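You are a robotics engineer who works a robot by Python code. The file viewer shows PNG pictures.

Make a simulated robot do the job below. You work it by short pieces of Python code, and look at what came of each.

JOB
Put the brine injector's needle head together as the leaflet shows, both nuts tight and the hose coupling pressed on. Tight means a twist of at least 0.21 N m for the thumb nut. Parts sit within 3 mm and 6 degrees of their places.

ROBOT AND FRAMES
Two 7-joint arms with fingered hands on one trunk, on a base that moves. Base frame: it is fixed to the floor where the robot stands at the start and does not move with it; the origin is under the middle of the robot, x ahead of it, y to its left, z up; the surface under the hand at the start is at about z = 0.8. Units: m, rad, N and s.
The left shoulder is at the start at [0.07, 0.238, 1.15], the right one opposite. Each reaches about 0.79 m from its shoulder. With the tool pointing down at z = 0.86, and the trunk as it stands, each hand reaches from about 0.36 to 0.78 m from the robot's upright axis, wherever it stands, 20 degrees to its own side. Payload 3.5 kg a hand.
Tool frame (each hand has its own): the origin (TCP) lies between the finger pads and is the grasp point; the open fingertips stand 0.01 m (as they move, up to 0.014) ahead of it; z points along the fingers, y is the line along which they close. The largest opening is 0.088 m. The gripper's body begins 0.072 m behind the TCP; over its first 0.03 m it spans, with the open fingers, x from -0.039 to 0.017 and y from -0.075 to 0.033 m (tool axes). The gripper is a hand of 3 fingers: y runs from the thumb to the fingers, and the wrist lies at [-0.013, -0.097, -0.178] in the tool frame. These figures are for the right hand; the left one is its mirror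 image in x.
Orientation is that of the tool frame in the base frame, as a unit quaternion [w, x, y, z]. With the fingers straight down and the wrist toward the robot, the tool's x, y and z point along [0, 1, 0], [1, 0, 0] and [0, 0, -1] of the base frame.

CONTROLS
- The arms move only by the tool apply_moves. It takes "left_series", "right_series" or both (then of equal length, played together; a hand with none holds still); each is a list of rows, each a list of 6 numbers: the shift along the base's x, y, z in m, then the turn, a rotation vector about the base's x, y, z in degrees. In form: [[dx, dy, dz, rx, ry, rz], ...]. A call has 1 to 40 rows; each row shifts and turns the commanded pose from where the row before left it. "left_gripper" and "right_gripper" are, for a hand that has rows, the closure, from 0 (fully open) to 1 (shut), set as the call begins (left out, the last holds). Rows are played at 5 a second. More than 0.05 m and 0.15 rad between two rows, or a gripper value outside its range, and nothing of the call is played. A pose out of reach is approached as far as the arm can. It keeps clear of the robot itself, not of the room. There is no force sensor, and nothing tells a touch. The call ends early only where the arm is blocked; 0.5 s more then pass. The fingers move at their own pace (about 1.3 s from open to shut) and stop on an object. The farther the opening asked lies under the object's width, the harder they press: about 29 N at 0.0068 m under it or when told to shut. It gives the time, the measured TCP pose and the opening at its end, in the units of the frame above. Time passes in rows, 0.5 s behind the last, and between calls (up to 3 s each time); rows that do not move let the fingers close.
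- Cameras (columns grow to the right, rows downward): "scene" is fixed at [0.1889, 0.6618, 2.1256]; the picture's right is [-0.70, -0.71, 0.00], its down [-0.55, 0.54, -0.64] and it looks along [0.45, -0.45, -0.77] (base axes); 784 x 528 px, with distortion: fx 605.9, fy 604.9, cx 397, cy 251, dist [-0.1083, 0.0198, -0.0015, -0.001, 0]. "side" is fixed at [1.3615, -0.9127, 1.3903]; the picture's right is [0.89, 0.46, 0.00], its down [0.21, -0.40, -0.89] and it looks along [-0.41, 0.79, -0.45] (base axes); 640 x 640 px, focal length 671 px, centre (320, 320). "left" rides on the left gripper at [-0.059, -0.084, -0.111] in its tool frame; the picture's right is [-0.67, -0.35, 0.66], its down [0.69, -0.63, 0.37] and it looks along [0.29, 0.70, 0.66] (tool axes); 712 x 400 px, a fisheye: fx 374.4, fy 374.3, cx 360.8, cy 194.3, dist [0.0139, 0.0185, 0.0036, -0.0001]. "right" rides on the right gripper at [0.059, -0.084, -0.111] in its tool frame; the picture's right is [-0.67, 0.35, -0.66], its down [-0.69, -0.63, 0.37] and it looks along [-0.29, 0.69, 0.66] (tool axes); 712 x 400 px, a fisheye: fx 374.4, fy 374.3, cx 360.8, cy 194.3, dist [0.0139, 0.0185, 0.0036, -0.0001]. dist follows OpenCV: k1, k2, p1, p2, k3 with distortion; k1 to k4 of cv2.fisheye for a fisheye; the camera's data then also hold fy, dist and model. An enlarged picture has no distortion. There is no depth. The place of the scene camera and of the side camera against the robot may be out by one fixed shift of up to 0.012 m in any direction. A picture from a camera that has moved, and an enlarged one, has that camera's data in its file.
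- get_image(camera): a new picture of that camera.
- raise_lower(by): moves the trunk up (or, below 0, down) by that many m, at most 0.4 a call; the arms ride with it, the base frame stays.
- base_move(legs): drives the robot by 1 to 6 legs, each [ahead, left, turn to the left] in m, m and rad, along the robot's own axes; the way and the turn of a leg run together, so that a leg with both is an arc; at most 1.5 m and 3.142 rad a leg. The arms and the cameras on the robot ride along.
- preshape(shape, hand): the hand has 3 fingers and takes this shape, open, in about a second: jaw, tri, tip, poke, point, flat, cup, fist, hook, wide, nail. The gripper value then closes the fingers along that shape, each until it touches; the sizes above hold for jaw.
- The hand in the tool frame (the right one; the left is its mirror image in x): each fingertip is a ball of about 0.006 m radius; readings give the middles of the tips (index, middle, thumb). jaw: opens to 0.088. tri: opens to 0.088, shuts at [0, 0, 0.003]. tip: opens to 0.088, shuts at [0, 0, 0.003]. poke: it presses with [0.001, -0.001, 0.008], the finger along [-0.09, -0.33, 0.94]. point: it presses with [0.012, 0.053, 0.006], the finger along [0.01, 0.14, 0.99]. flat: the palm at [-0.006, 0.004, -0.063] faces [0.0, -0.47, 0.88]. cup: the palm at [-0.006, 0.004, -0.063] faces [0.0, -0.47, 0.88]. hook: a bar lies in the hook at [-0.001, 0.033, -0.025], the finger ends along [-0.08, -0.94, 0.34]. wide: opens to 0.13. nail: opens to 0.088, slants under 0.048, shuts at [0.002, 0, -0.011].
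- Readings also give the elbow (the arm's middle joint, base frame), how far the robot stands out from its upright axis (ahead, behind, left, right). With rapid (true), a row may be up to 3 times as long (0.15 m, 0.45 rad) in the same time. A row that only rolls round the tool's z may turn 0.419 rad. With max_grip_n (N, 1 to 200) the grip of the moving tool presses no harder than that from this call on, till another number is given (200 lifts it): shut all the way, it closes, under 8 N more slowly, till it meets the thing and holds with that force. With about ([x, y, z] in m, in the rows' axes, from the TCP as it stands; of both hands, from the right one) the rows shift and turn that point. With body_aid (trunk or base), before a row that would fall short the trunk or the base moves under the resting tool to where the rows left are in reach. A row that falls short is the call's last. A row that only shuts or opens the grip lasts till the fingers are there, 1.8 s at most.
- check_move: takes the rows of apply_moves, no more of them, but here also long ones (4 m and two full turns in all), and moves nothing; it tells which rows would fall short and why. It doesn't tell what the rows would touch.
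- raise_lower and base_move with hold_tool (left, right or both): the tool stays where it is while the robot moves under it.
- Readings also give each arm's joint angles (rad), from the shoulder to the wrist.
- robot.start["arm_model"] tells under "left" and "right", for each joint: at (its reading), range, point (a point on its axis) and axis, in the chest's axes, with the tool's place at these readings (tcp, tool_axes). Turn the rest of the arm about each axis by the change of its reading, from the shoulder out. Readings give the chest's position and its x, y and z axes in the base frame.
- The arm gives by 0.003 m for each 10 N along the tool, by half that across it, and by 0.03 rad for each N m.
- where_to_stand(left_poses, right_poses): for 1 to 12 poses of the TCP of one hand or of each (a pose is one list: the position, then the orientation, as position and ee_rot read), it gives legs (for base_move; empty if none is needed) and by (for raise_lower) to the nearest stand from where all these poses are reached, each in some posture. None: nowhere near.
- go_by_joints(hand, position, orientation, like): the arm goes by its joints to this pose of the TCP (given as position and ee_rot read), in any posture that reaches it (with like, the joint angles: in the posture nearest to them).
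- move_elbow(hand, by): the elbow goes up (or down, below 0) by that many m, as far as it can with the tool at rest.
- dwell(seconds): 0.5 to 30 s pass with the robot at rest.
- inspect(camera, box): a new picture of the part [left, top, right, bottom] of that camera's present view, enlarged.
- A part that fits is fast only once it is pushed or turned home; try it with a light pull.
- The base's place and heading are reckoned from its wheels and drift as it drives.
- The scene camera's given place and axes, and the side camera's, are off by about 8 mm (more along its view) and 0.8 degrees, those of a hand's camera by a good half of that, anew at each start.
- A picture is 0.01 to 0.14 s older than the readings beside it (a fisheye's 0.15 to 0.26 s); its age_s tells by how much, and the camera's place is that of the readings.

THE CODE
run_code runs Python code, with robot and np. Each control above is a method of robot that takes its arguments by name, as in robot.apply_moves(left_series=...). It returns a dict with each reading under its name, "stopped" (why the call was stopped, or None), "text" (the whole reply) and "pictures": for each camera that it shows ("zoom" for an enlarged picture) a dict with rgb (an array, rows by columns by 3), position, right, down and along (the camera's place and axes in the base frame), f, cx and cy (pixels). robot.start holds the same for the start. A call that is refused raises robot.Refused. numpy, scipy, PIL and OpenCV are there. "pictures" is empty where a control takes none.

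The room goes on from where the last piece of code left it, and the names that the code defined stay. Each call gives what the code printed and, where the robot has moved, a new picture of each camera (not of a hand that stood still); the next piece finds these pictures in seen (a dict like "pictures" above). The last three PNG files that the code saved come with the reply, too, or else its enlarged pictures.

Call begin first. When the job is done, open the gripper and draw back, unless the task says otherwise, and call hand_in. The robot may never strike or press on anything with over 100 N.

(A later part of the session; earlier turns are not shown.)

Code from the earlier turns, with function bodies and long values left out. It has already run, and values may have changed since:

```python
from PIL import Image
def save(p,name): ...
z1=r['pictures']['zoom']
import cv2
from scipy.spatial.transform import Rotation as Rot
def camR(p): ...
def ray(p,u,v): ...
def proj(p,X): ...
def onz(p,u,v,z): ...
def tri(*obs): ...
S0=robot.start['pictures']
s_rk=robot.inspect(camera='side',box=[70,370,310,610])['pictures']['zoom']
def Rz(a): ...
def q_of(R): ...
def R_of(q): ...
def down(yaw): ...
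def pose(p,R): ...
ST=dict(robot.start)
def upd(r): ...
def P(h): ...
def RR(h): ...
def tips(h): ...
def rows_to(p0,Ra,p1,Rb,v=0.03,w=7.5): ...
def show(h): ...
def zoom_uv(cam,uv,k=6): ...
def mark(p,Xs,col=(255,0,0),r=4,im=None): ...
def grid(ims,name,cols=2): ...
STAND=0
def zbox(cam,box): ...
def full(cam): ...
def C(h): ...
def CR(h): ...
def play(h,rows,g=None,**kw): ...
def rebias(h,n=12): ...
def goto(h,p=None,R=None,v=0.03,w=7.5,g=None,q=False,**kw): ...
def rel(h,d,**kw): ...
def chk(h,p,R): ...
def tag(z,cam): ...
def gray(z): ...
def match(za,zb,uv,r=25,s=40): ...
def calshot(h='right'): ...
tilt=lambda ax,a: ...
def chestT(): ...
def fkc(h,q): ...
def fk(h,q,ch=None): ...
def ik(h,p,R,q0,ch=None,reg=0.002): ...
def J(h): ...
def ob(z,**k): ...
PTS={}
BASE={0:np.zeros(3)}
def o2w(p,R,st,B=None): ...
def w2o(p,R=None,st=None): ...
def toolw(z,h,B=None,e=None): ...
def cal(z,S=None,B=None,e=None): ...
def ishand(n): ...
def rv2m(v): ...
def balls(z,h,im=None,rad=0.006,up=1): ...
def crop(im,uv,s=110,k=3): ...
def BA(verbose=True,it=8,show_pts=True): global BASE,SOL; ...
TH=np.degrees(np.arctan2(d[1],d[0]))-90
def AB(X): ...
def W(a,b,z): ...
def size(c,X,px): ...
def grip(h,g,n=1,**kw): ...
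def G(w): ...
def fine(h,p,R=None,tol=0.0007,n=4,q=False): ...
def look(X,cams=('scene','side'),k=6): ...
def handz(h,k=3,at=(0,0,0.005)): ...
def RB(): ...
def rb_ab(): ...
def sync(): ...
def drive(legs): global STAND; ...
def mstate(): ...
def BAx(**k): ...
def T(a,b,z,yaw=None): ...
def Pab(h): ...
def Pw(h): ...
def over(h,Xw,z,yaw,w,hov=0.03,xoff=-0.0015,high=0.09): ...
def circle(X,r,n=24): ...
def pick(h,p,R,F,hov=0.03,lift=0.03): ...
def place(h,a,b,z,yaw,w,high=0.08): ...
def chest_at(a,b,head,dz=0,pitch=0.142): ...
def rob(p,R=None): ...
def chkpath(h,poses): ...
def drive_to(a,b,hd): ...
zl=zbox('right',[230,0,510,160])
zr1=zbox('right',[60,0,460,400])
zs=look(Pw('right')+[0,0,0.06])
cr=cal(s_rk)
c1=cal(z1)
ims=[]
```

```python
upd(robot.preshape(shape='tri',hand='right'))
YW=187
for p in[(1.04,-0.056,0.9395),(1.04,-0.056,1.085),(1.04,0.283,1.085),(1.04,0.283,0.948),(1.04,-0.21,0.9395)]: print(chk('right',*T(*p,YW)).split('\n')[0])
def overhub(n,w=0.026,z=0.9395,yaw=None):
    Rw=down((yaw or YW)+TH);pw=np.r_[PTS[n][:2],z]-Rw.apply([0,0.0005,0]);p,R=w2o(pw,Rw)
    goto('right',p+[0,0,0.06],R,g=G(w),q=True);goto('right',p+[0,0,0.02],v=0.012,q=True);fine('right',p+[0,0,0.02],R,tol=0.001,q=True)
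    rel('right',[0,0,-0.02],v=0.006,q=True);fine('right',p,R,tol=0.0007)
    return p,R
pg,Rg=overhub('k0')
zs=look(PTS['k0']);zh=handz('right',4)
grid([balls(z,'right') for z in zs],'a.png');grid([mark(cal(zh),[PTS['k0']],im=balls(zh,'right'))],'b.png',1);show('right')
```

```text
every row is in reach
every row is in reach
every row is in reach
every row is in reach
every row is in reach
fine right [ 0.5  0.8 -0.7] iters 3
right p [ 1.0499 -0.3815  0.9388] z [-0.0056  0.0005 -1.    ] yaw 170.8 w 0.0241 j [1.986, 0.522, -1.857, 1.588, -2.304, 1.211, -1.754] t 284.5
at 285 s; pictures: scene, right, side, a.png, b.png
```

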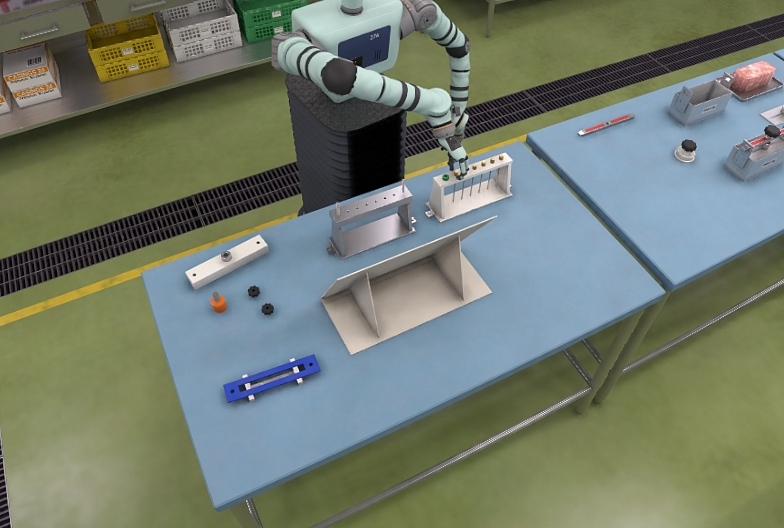

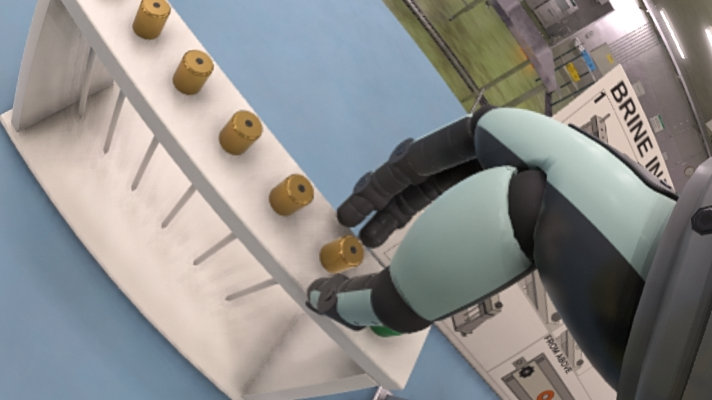

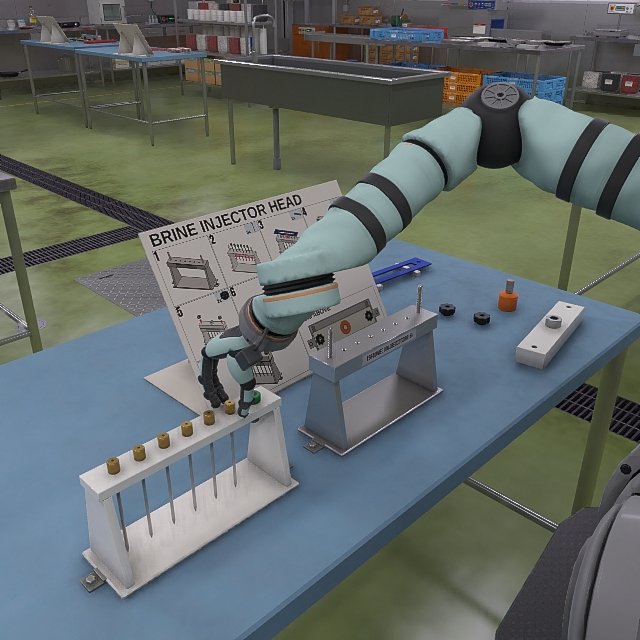

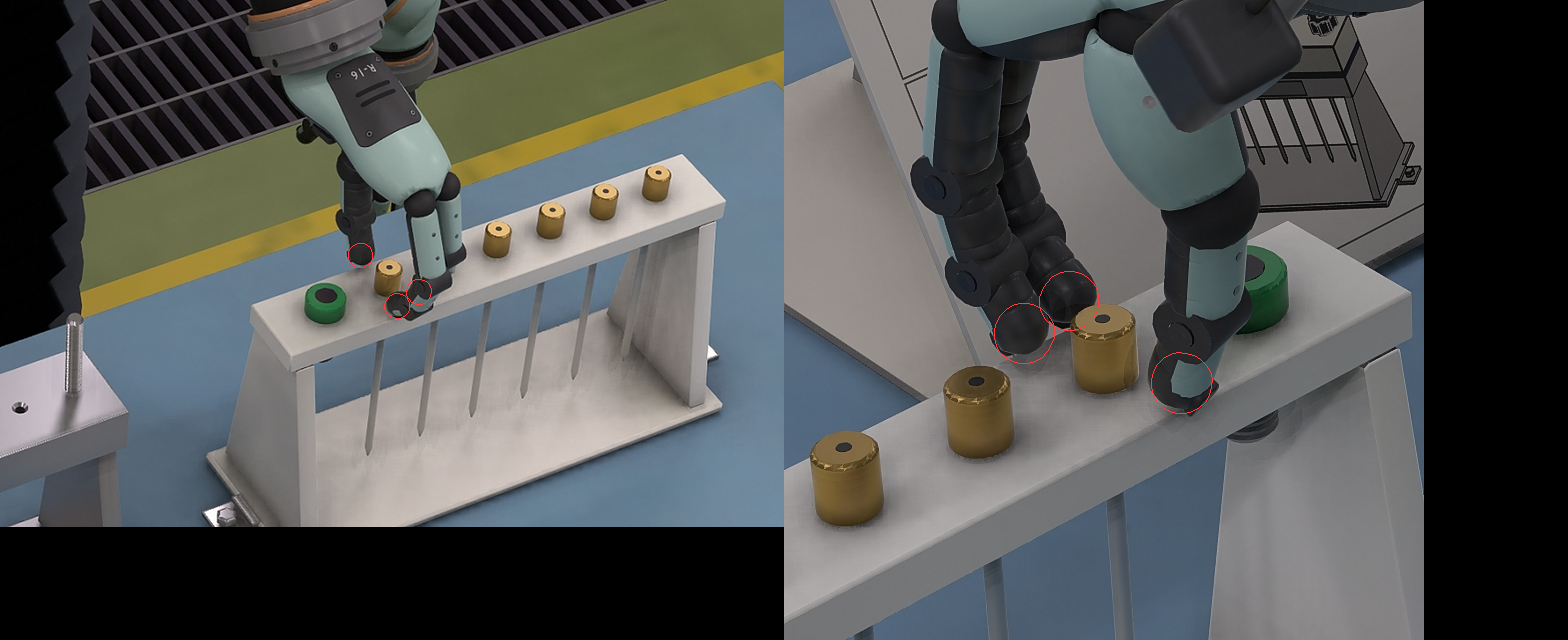

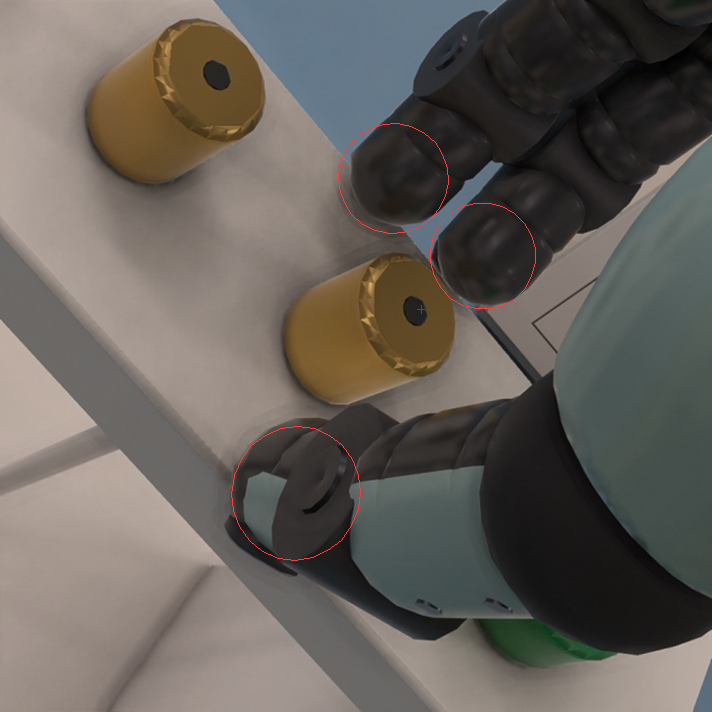

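```python
ob(zh,k0=(415,311),k1=(217,75))
grip('right',1.0,4,max_grip_n=5);zg=P('right')[2]
za=look(PTS['k0'],('side',))[0];zha=handz('right',4)
rel('right',[0,0,0.025],v=0.005)
zb_=look(PTS['k0'],('side',))[0];zhb=handz('right',4)
grid([za,zb_],'a.png');grid([zha,zhb],'b.png')
```

```text
right g 1.0 w 0.006 [[0.0068, 0.0102, 0.0042], [-0.0067, 0.0088, 0.0034], [-0.0009, -0.0084, 0.0027]]
right at [ 1.0507 -0.3841  0.964 ] err mm [ 0.3 -2.  -0.1] deg [-0.19 -0.35 -0.16] w 0.0055
at 288 s; pictures: scene, right, side, a.png, b.png
```

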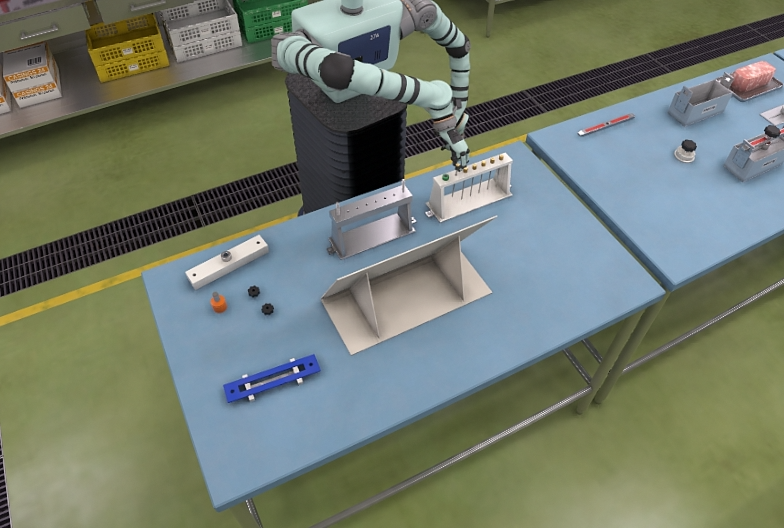

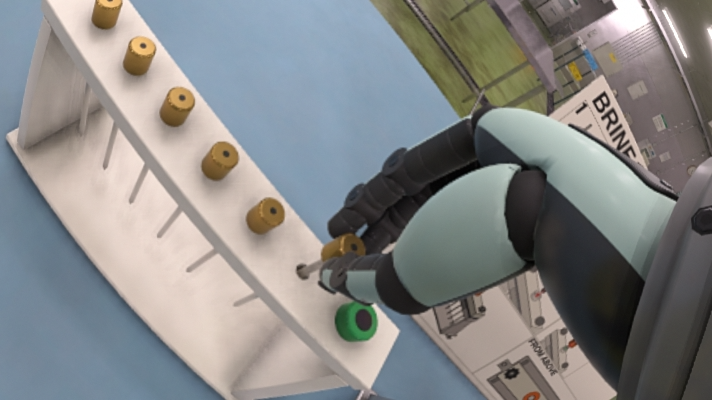

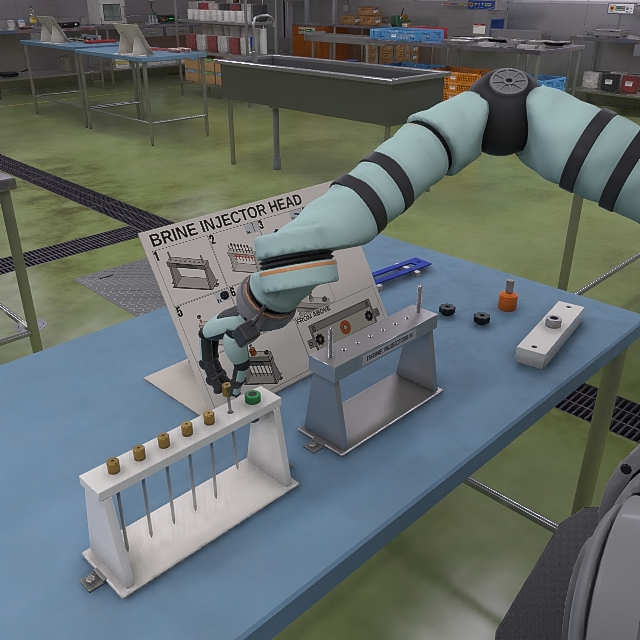

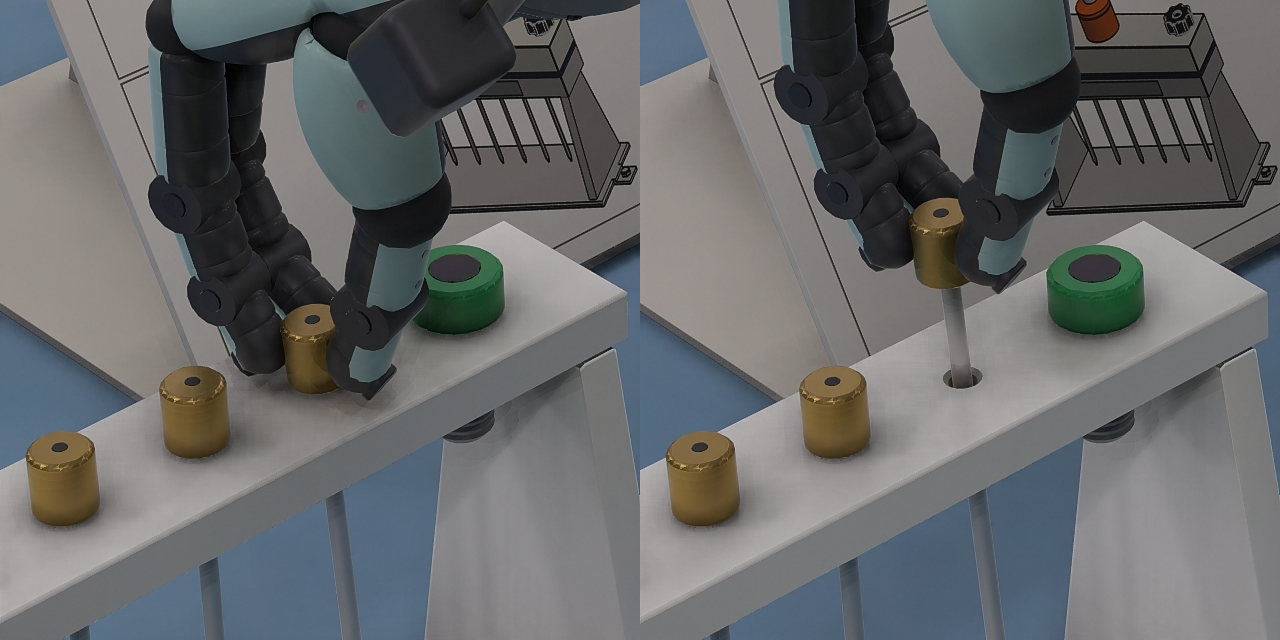

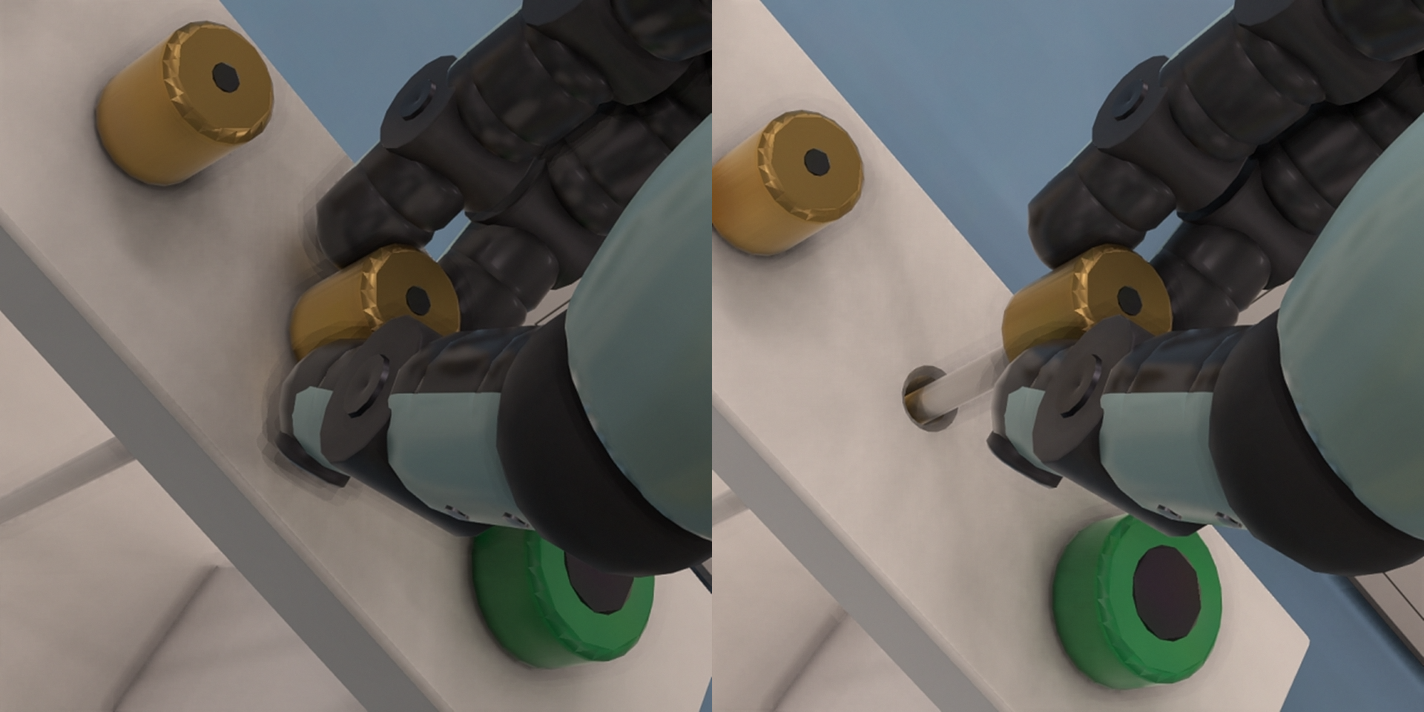

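```python
def Tc(a,b,z,yaw=None):
    return T(a,b,z,yaw or YW)
rel('right',[0,0,0.122],v=0.008)
zo=look(W(1.04,-0.056,0.98),('side',),k=4)[0]
def carry(hn):
    a,b,z=AB(PTS[hn]);a0,b0,z0=Pab('right')
    goto('right',*Tc(1.08,b0+0.02,1.087),v=0.02,q=True);goto('right',*Tc(1.08,b,1.087),v=0.025,q=True);goto('right',*Tc(a+0.0015,b,1.085),v=0.012,q=True)
carry('h0');upd(robot.dwell(seconds=0.5))
def tipshots(hn):
    X=PTS[hn]+[0,0,0.012]
    zs=look(X)
    zh=tag(zoom_uv('right',proj(cal(tag(dict(S0['right']),'right')),X),6),'right')
    return zs+[zh]
zt=tipshots('h0');zw=look(W(1.04,0.28,1.02),('side',),k=4)[0]
grid([zo,zw],'a.png');grid(zt[:2],'b.png');grid([zt[2]],'c.png',1)
```

```text
right at [ 1.0492 -0.3831  1.0868] err mm [-1.2 -1.   0.7] deg [-0.17 -0.19 -0.16] w 0.0053
at 298 s; pictures: scene, right, side, a.png, b.png, c.png
```

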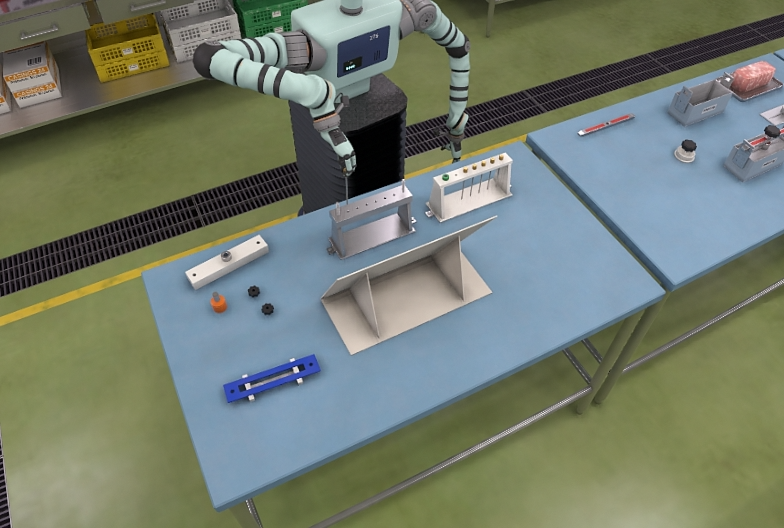

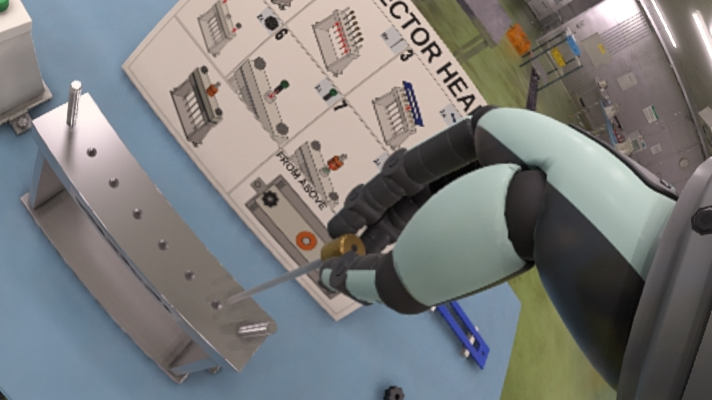

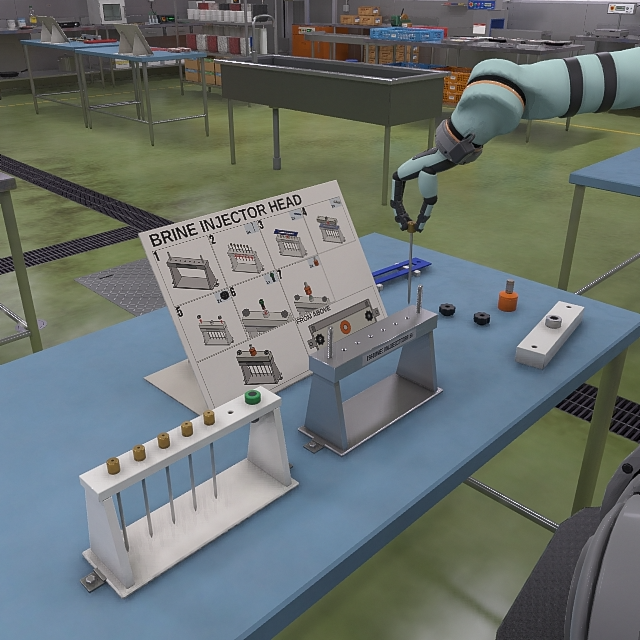

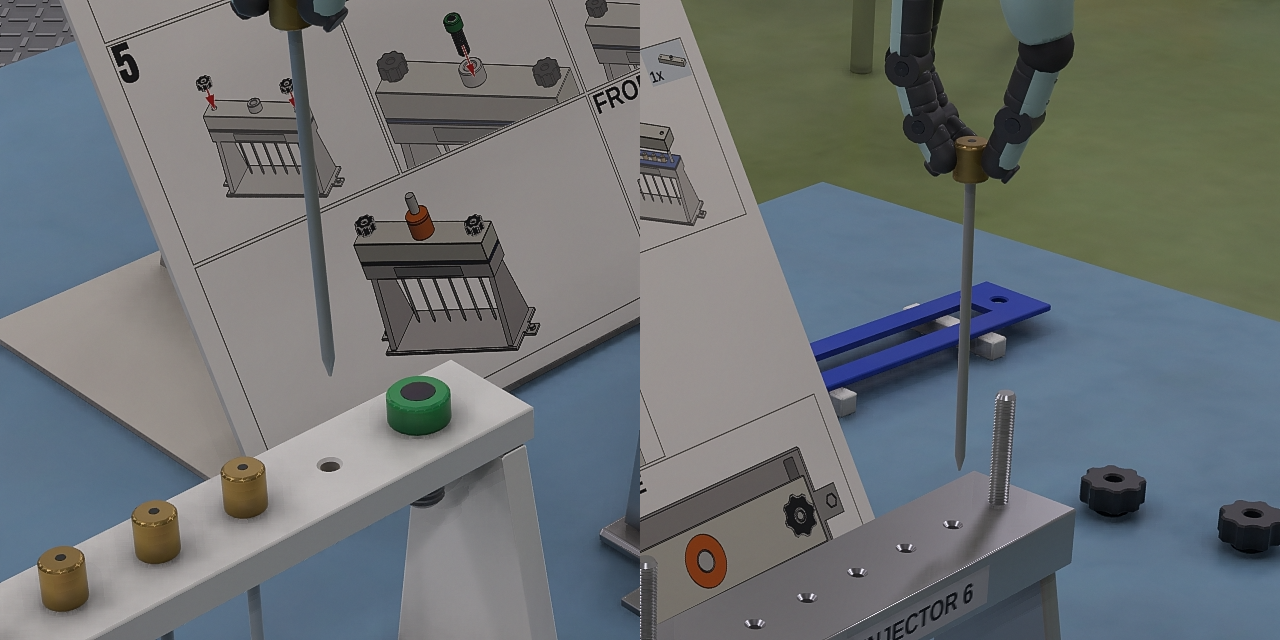

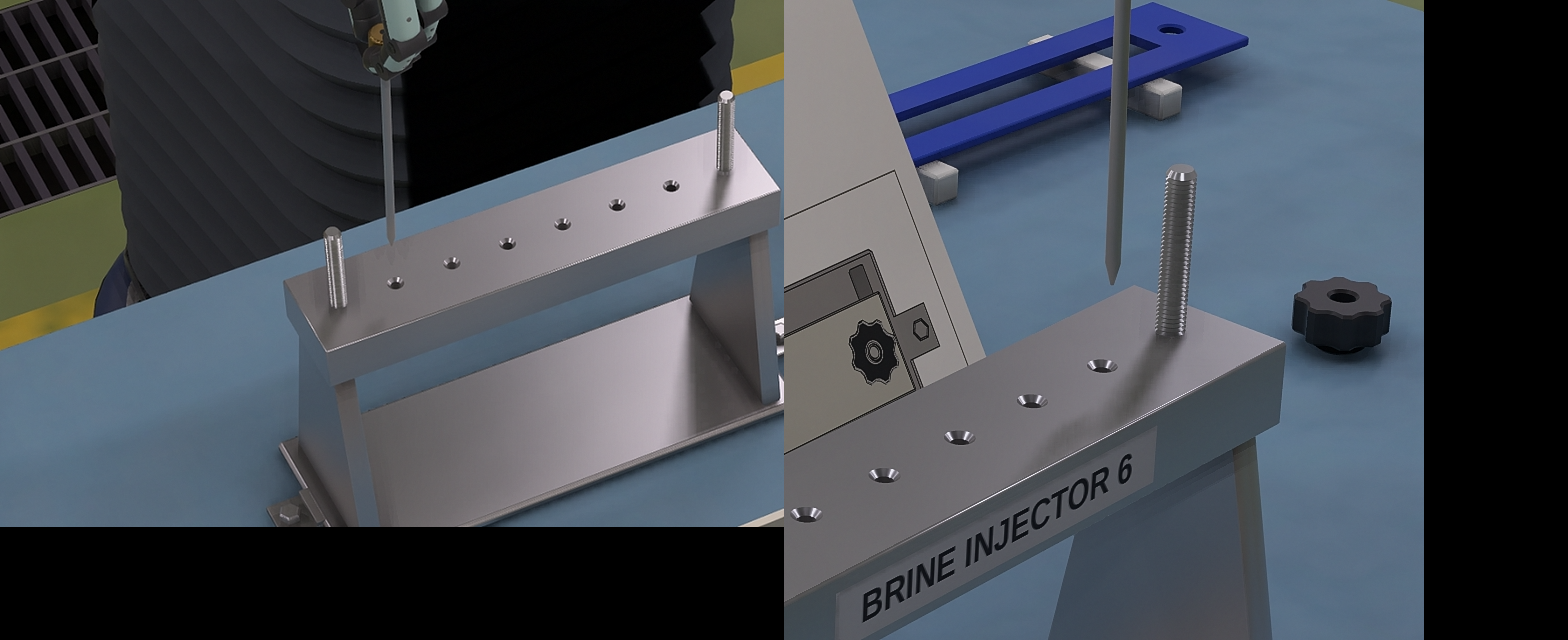

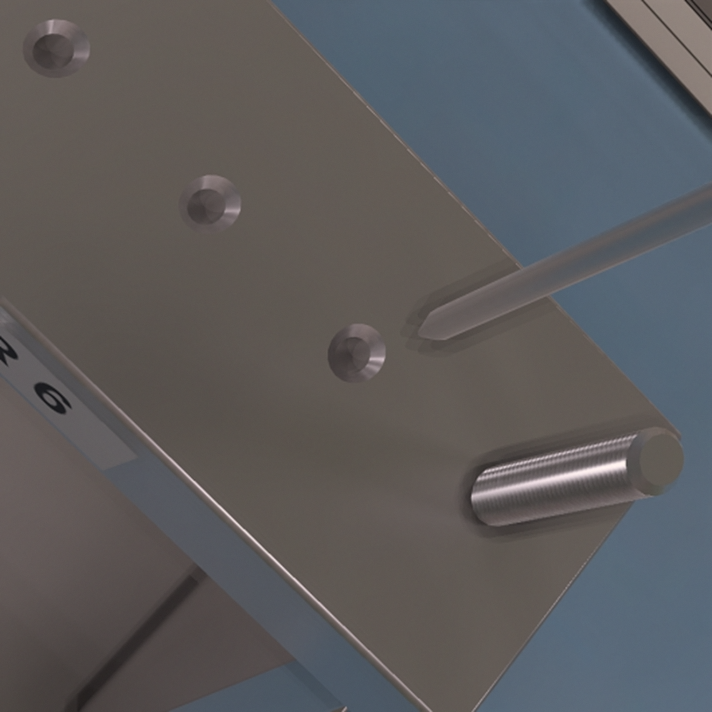

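```python
def triw(zs,uvs): return tri(*[(cal(z),*uv) for z,uv in zip(zs,uvs)])
ob(zt[0],h0=(396,283),h1=(452,263),h2=(507,243),h3=(562,224),h4=(617,205),h5=(671,186),tL=(333,231),tR=(726,95))
ob(zt[1],h0=(318,366),h1=(248,401),h2=(175,437),h3=(100,475),h4=(21,514),tL=(397,169))
ob(zt[2],h0=(357,353),h1=(210,203),h2=(56,48),tL=(659,459))
BAx(verbose=False)
X,e=triw(zt,[(391,246),(329,286),(417,335)]);H=PTS['h0'];print(AB(X-H)*1e3,e,AB(triw(zt[:2],[(391,246),(329,286)])[0]-H)*1e3)
Rw=o2w(P('right'),RR('right'),STAND)[1];tipT=Rw.inv().apply(X-Pw('right'));print('tip in tool',tipT)
def shiftw(d,**kw):
    dd=Rot.from_rotvec([0,0,-BASE[STAND][2]]).apply(d);tgt=P('right')+dd
    rel('right',dd,q=True,**kw);return tgt
tg=shiftw(H+[0,0,0.004]-X,v=0.005);fine('right',tg,tol=0.0007)
zt=tipshots('h0');grid(zt[:2],'b.png');grid([zt[2]],'c.png',1)
```

```text
rms px 0.5095123413640142 pose rms [0.4157 0.2984 0.3752 0.8949 0.5764 1.219 ]
  out scene 0 lR [478.  93.] [ 0.0138 -2.5839]
  out right 7 n2 [460. 492.] [1.3156 2.3508]
BASE 6 [-31.0875 -27.8402 -12.13  ] sd [2.1 1.5 2.9]
BASE 7 [-31.879  -23.4264 -12.1232] sd [1.8 1.7 3. ]
BASE 11 [-76.5205  -3.6593 -27.5426] sd [1.3 1.5 1.8]
[ 1.2637  0.4953 22.7228] [0.0001, 0.0002, 0.0002] [ 1.4592  0.3757 22.6406]
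tip in tool [-0.0009 -0.0001  0.1254]
fine right [-0.6  0.  -0.7] iters 2
at 301 s; pictures: scene, right, side, b.png, c.png
```

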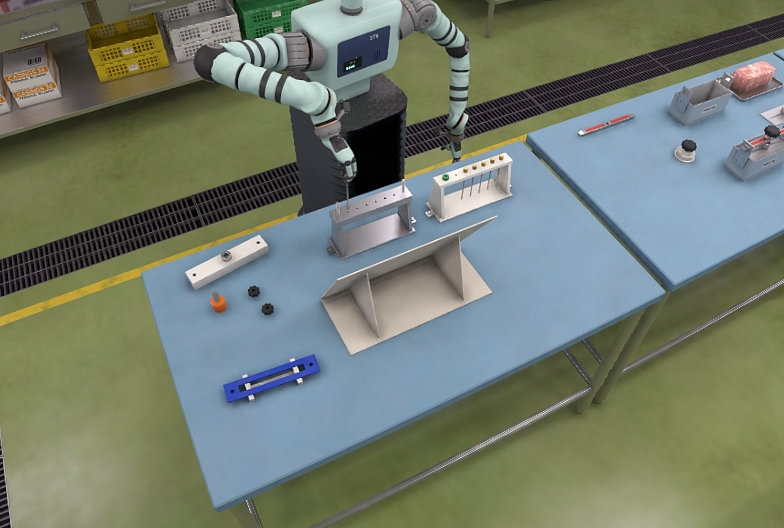

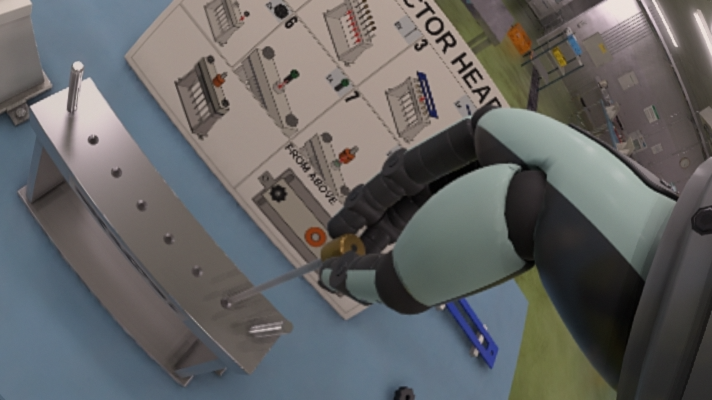

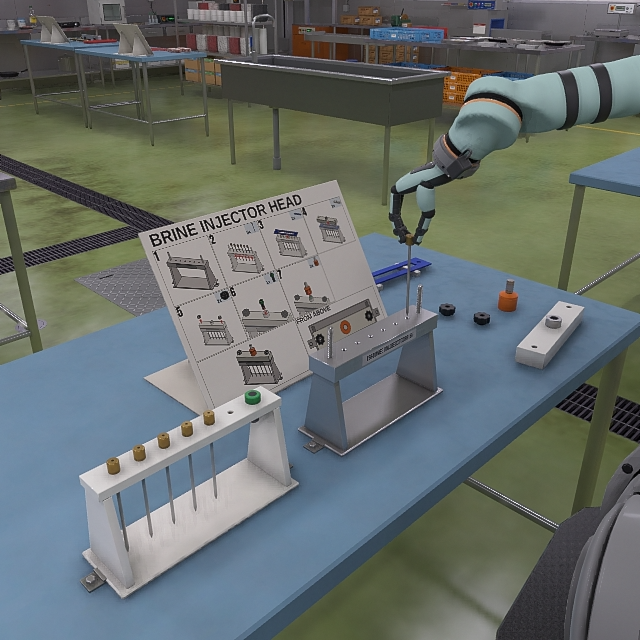

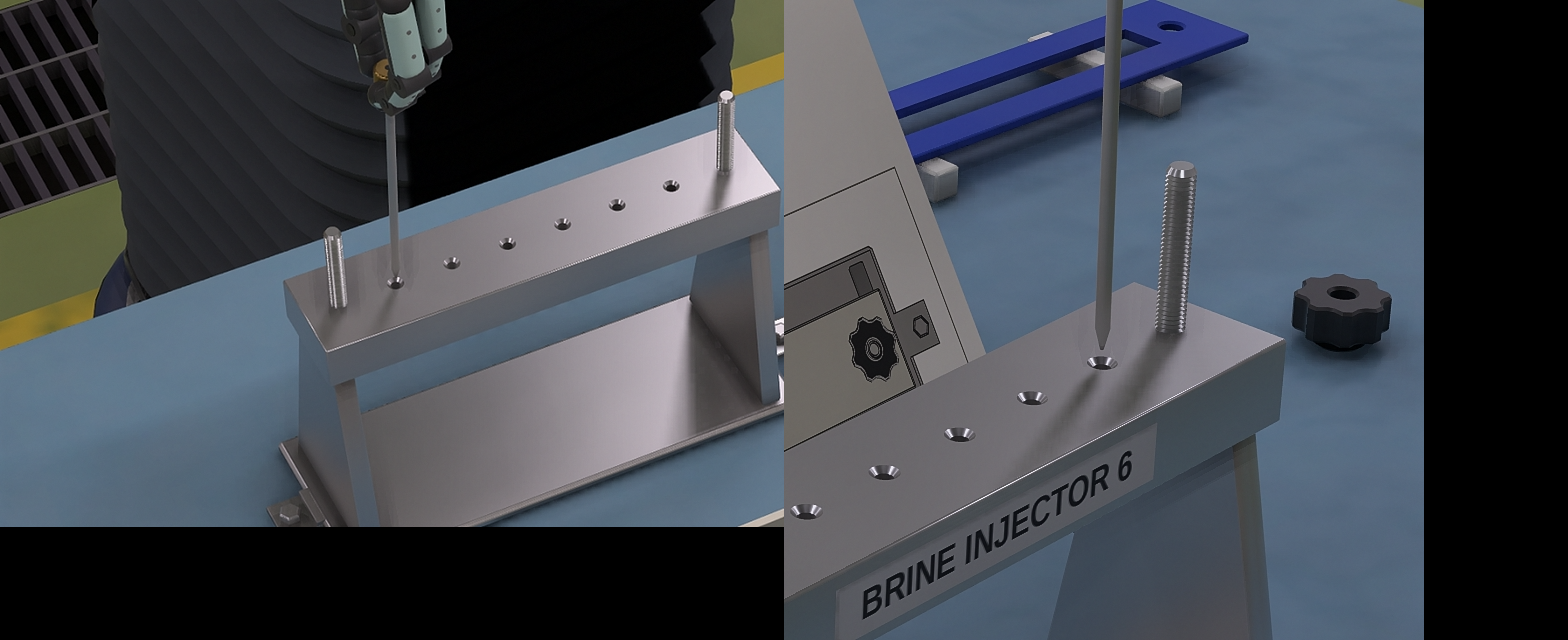

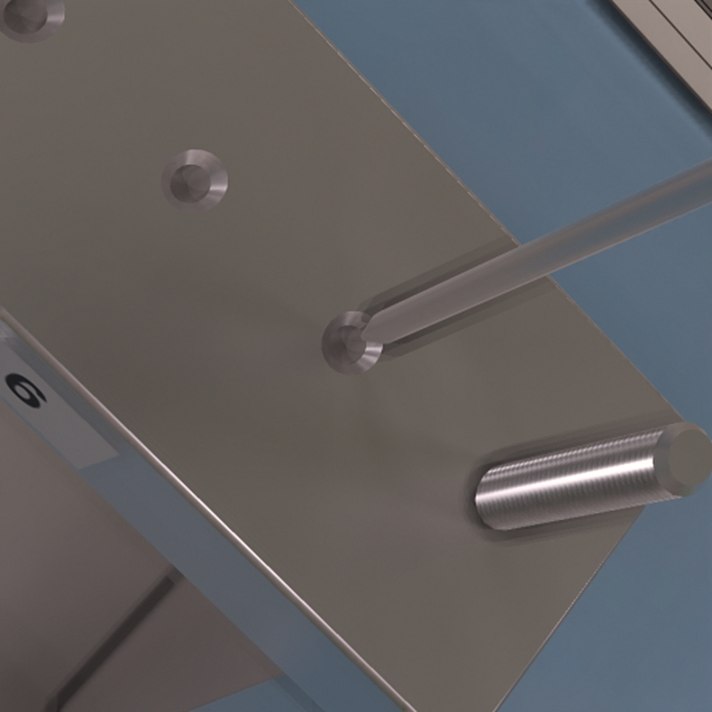

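```python
def hubuv():
    z=handz('right',4);im=np.asarray(z['rgb']).astype('uint8');hsv=cv2.cvtColor(im,cv2.COLOR_RGB2HSV)
    m=((hsv[...,0]>10)&(hsv[...,0]<28)&(hsv[...,1]>130)&(hsv[...,2]>45)).astype('uint8')
    m[:170]=0;m[:,:240]=0;m[420:]=0
    n,lab,st,cen=cv2.connectedComponentsWithStats(m);i=1+st[1:,4].argmax();return cen[i],z
def feed(hn,zend,stages=(0.010,0.02,0.04)):
    u0,_=hubuv();xy=P('right')[:2].copy()
    for s in list(stages)+[1]:
        d=min(s,P('right')[2]-zend-0.006)
        e=np.clip(xy-P('right')[:2],-0.002,0.002)*0.5
        rel('right',[e[0],e[1],-d],v=0.003 if s<0.015 else 0.007,q=True)
        u,z=hubuv();print('z %.4f'%P('right')[2],'hub shift px',np.round(u-u0,1),'xy',np.round((P('right')[:2]-xy)*1e3,1),'w',ST['right_width'])
        if np.linalg.norm(u-u0)>22: return False
    e=np.clip(xy-P('right')[:2],-0.002,0.002)*0.5
    rel('right',[e[0],e[1],zend-P('right')[2]],v=0.002,q=True);u,z=hubuv();print('end z %.4f'%P('right')[2],np.round(u-u0,1));return True
ok=feed('h0',zg+0.0081)
zs=look(PTS['h0']+[0,0,-0.01]);grid(zs,'a.png')
```

```text
z 1.0564 hub shift px [0.5 0. ] xy [-0.2  0.7] w 0.0052
z 1.0358 hub shift px [-0.9 -4.4] xy [ 0.5 -2.5] w 0.0053
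z 0.9952 hub shift px [-0.3 -3.3] xy [ 0.4 -1.3] w 0.0052
z 0.9538 hub shift px [-2.2  9.8] xy [2.4 0.8] w 0.0052
end z 0.9467 [ 5.  17.3]
at 307 s; pictures: scene, right, side, a.png
```

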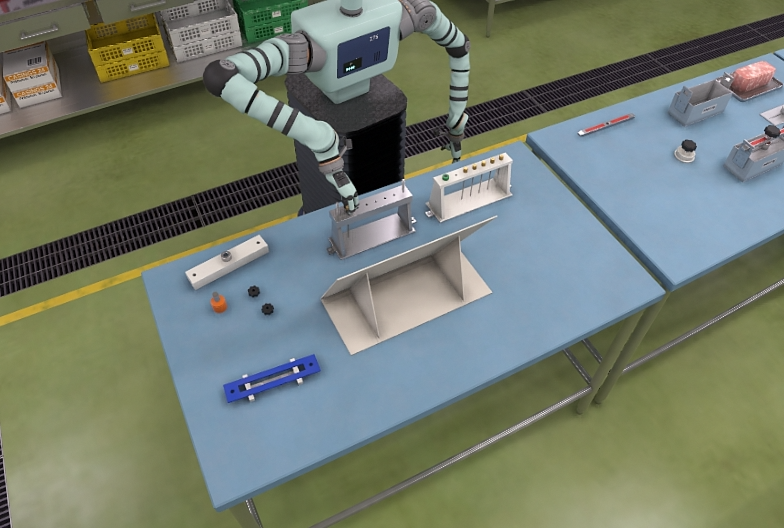

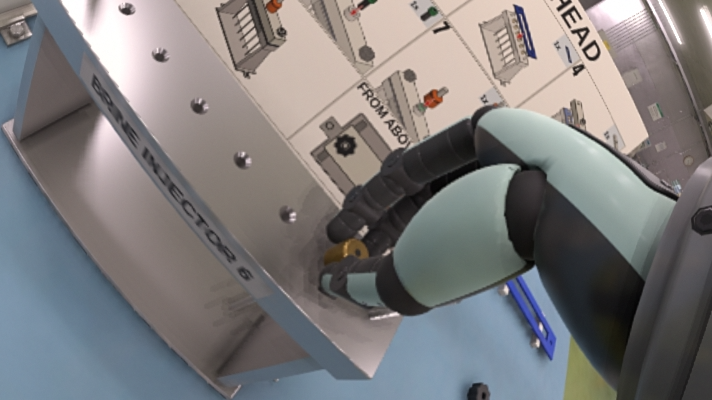

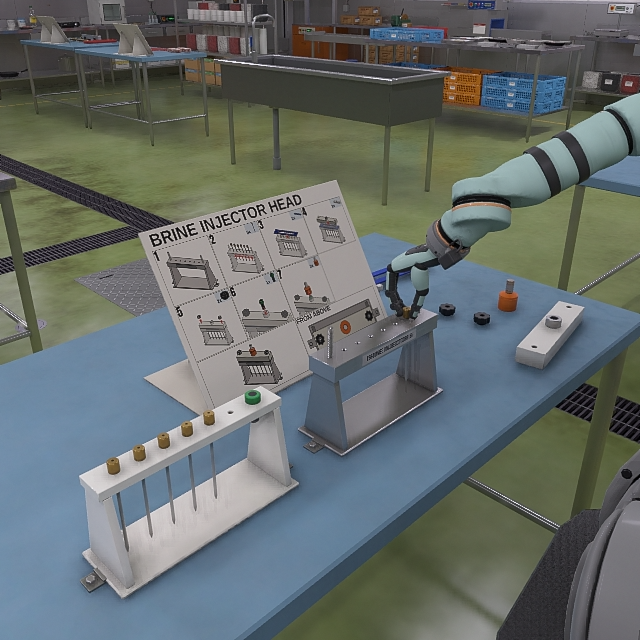

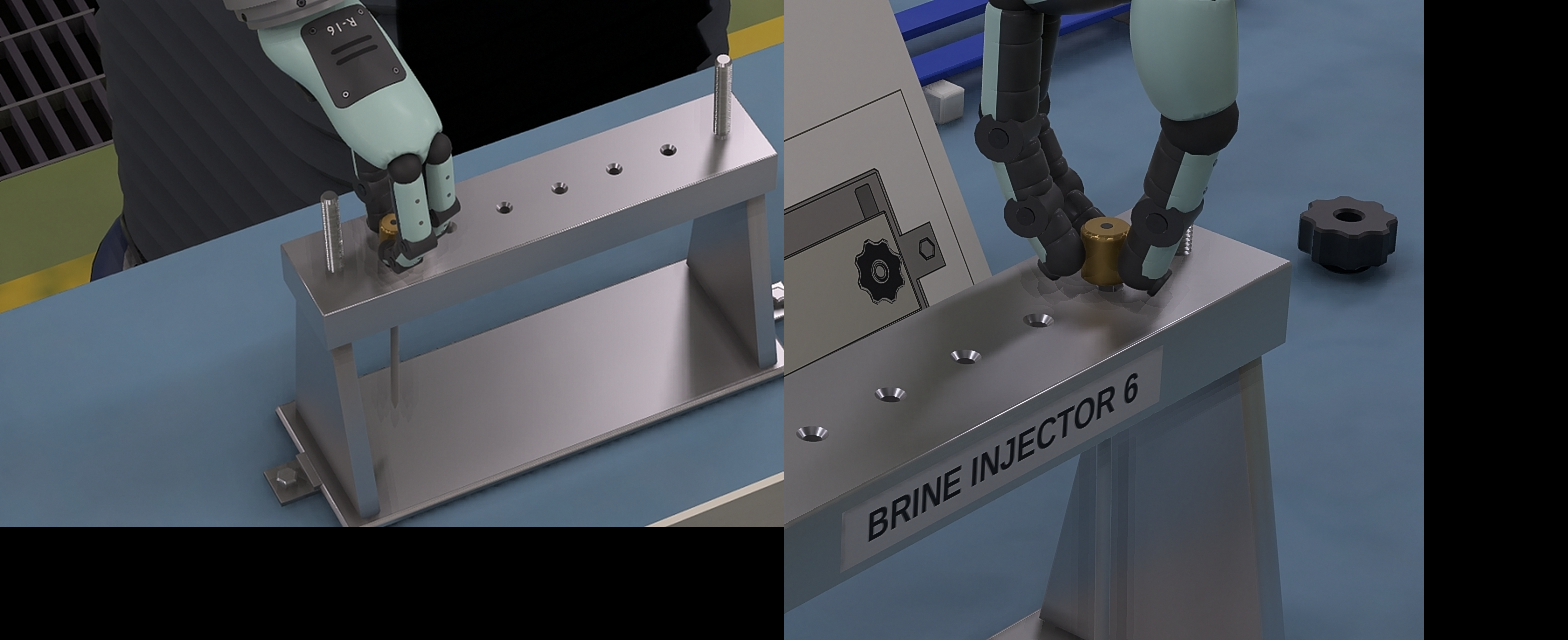

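```python
rel('right',[0,0,-0.001],q=True)
grip('right',G(0.026),3)
rel('right',[0,0,0.02],v=0.007,q=True);rel('right',[0,0,0.05],v=0.02,q=True)
zs=look(PTS['h0']);grid([mark(cal(z),[PTS['h0']+[0,0,0.015]]) for z in zs],'a.png')
```

```text
right g 0.7045454545454546 w 0.0247 [[0.0065, 0.018, 0.0041], [-0.0064, 0.0194, 0.0035], [-0.0006, -0.0198, 0.0026]]
at 312 s; pictures: scene, right, side, a.png
```

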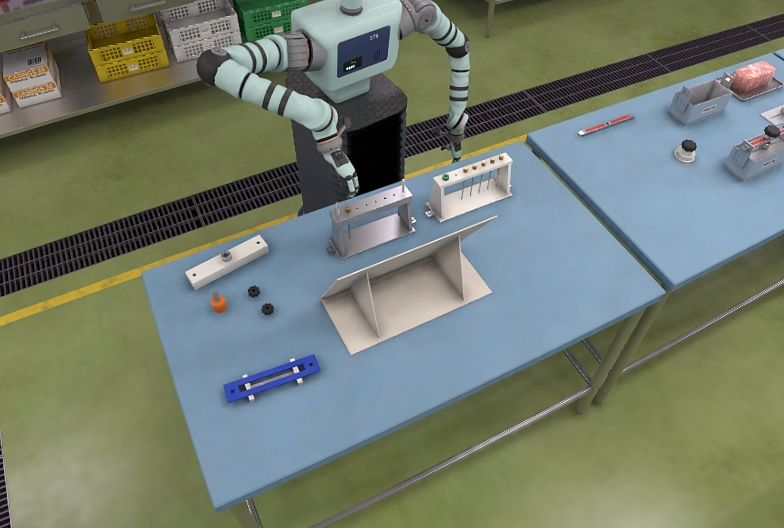

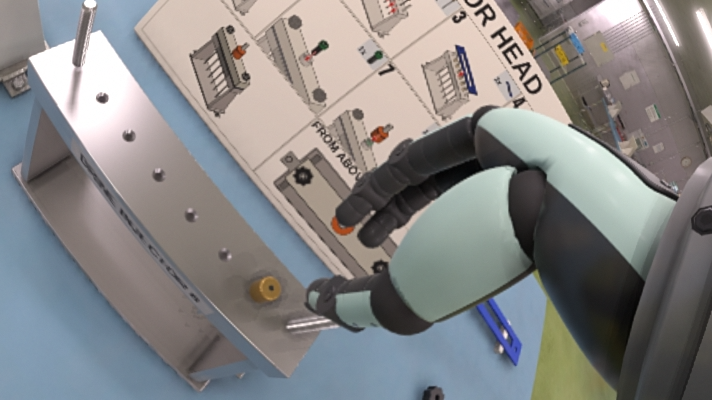

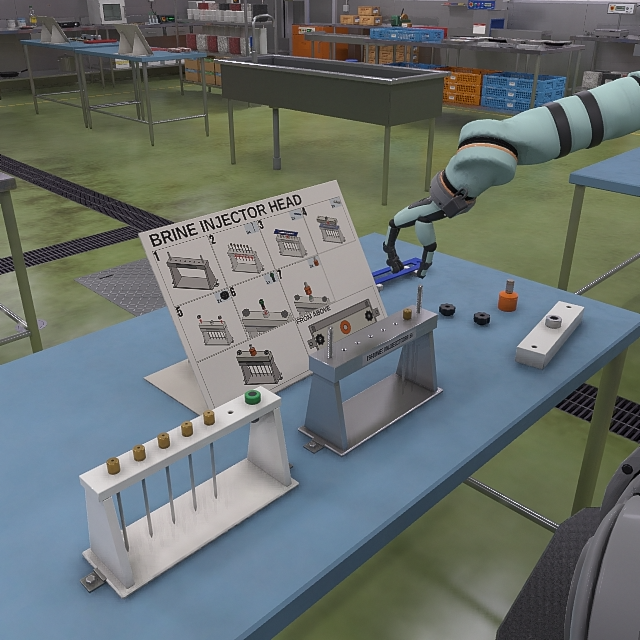

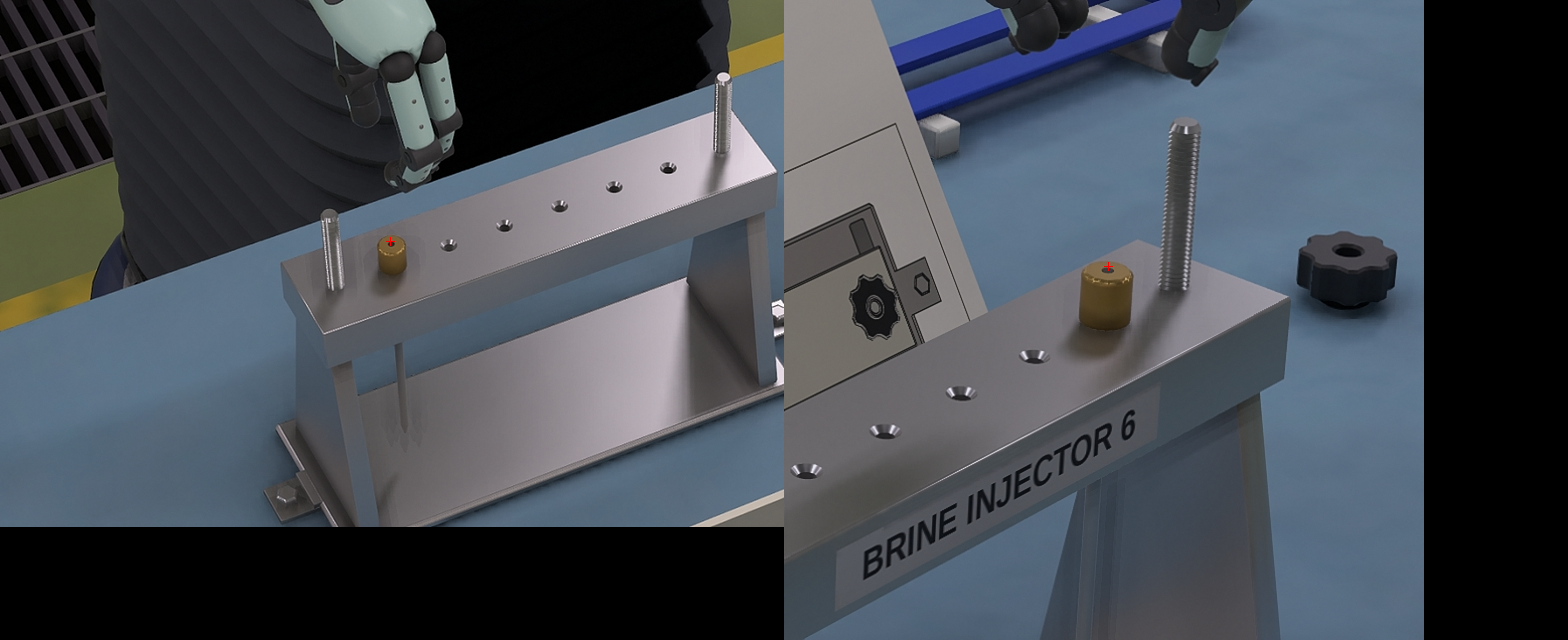

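```python
def fetch(kn,hn):
    global zg
    a,b,z=AB(PTS[kn])
    goto('right',*Tc(1.05,b,1.02),q=True)
    overhub(kn)
    grip('right',1.0,4,max_grip_n=5);zg=P('right')[2]
    assert 0.003<ST['right_width']<0.011
    rel('right',[0,0,0.02],v=0.005,q=True);u,z=hubuv();print('hub at',u)
    assert np.linalg.norm(u-[365,290])<40
    rel('right',[0,0,0.127],v=0.008,q=True)
    carry(hn)
    a,b,z=AB(PTS[hn]);p,R=Tc(a+0.0005,b,zg+0.131);goto('right',p,R,v=0.005,q=True);fine('right',p,R,tol=0.001)
    upd(robot.dwell(seconds=0.5))
    return tipview(hn)
def tipview(hn):
    zt=tipshots(hn);ims=[]
    for z in zt:
        c=cal(z);im=Image.fromarray(np.asarray(z['rgb']).astype('uint8'));uv=proj(c,PTS[hn]);s=80
        z['off']=np.array([int(uv[0])-s,int(uv[1])-s-20]);ims.append(im.crop((*z['off'],*(z['off']+2*s))).resize((6*s,6*s),Image.LANCZOS))
    grid(ims,'a.png',3);return zt
def align(hn,zt,tips_,holes):
    f=lambda L:[z['off']+(np.array(uv)+0.5)/3-0.5 for z,uv in zip(zt,L)]
    X,e=triw(zt,f(tips_));H,e2=triw(zt,f(holes));print('tip-hole mm',AB(X-H)*1e3,e,'hole-model',AB(H-PTS[hn])*1e3)
    return X,H
def insert(hn,X,H):
    tg=shiftw(H+[0,0,0.003]-X,v=0.004);fine('right',tg,tol=0.0008)
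    Rw=down(YW+TH);pe=w2o(PTS[hn]-Rw.apply([0,0.0008,0]))[:2]
    u0,_=hubuv();xy=P('right')[:2].copy();zend=zg+0.0068
    for k,s in enumerate([0.010,0.015,0.035,0.04,1]):
        d=min(s,P('right')[2]-zend-0.006);t=xy if k==0 else pe
        e=np.clip(t-P('right')[:2],-0.003,0.003)*0.6
        rel('right',[e[0],e[1],-d],v=0.003 if s<0.015 else 0.007,q=True)
        u,z=hubuv();print('z %.4f'%P('right')[2],'hub px',np.round(u-u0,1),'xy',np.round((P('right')[:2]-pe)*1e3,1))
        assert np.linalg.norm(u-u0)<25
    e=np.clip(pe-P('right')[:2],-0.002,0.002)*0.6
    rel('right',[e[0],e[1],zend-P('right')[2]],v=0.002,q=True)
    grip('right',G(0.026),3)
    rel('right',[0,0,0.02],v=0.007,q=True);rel('right',[0,0,0.05],v=0.02,q=True)
    z=look(PTS[hn],('side',))[0];mark(cal(z),[PTS[hn]+[0,0,0.0142]]).save('b.png')
print(hubuv)
zt=fetch('k1','h1')
```

```text
<function hubuv at 0x7f12b34c65c0>
fine right [-0.3  0.4 -0.1] iters 3
right g 1.0 w 0.0044 [[0.0084, 0.0058, 0.0039], [-0.0071, 0.008, 0.0031], [-0.0005, -0.0114, 0.0019]]
hub at [383.4514 313.4226]
fine right [ 0.1  0.1 -1. ] iters 2
at 338 s; pictures: scene, right, side, a.png
```

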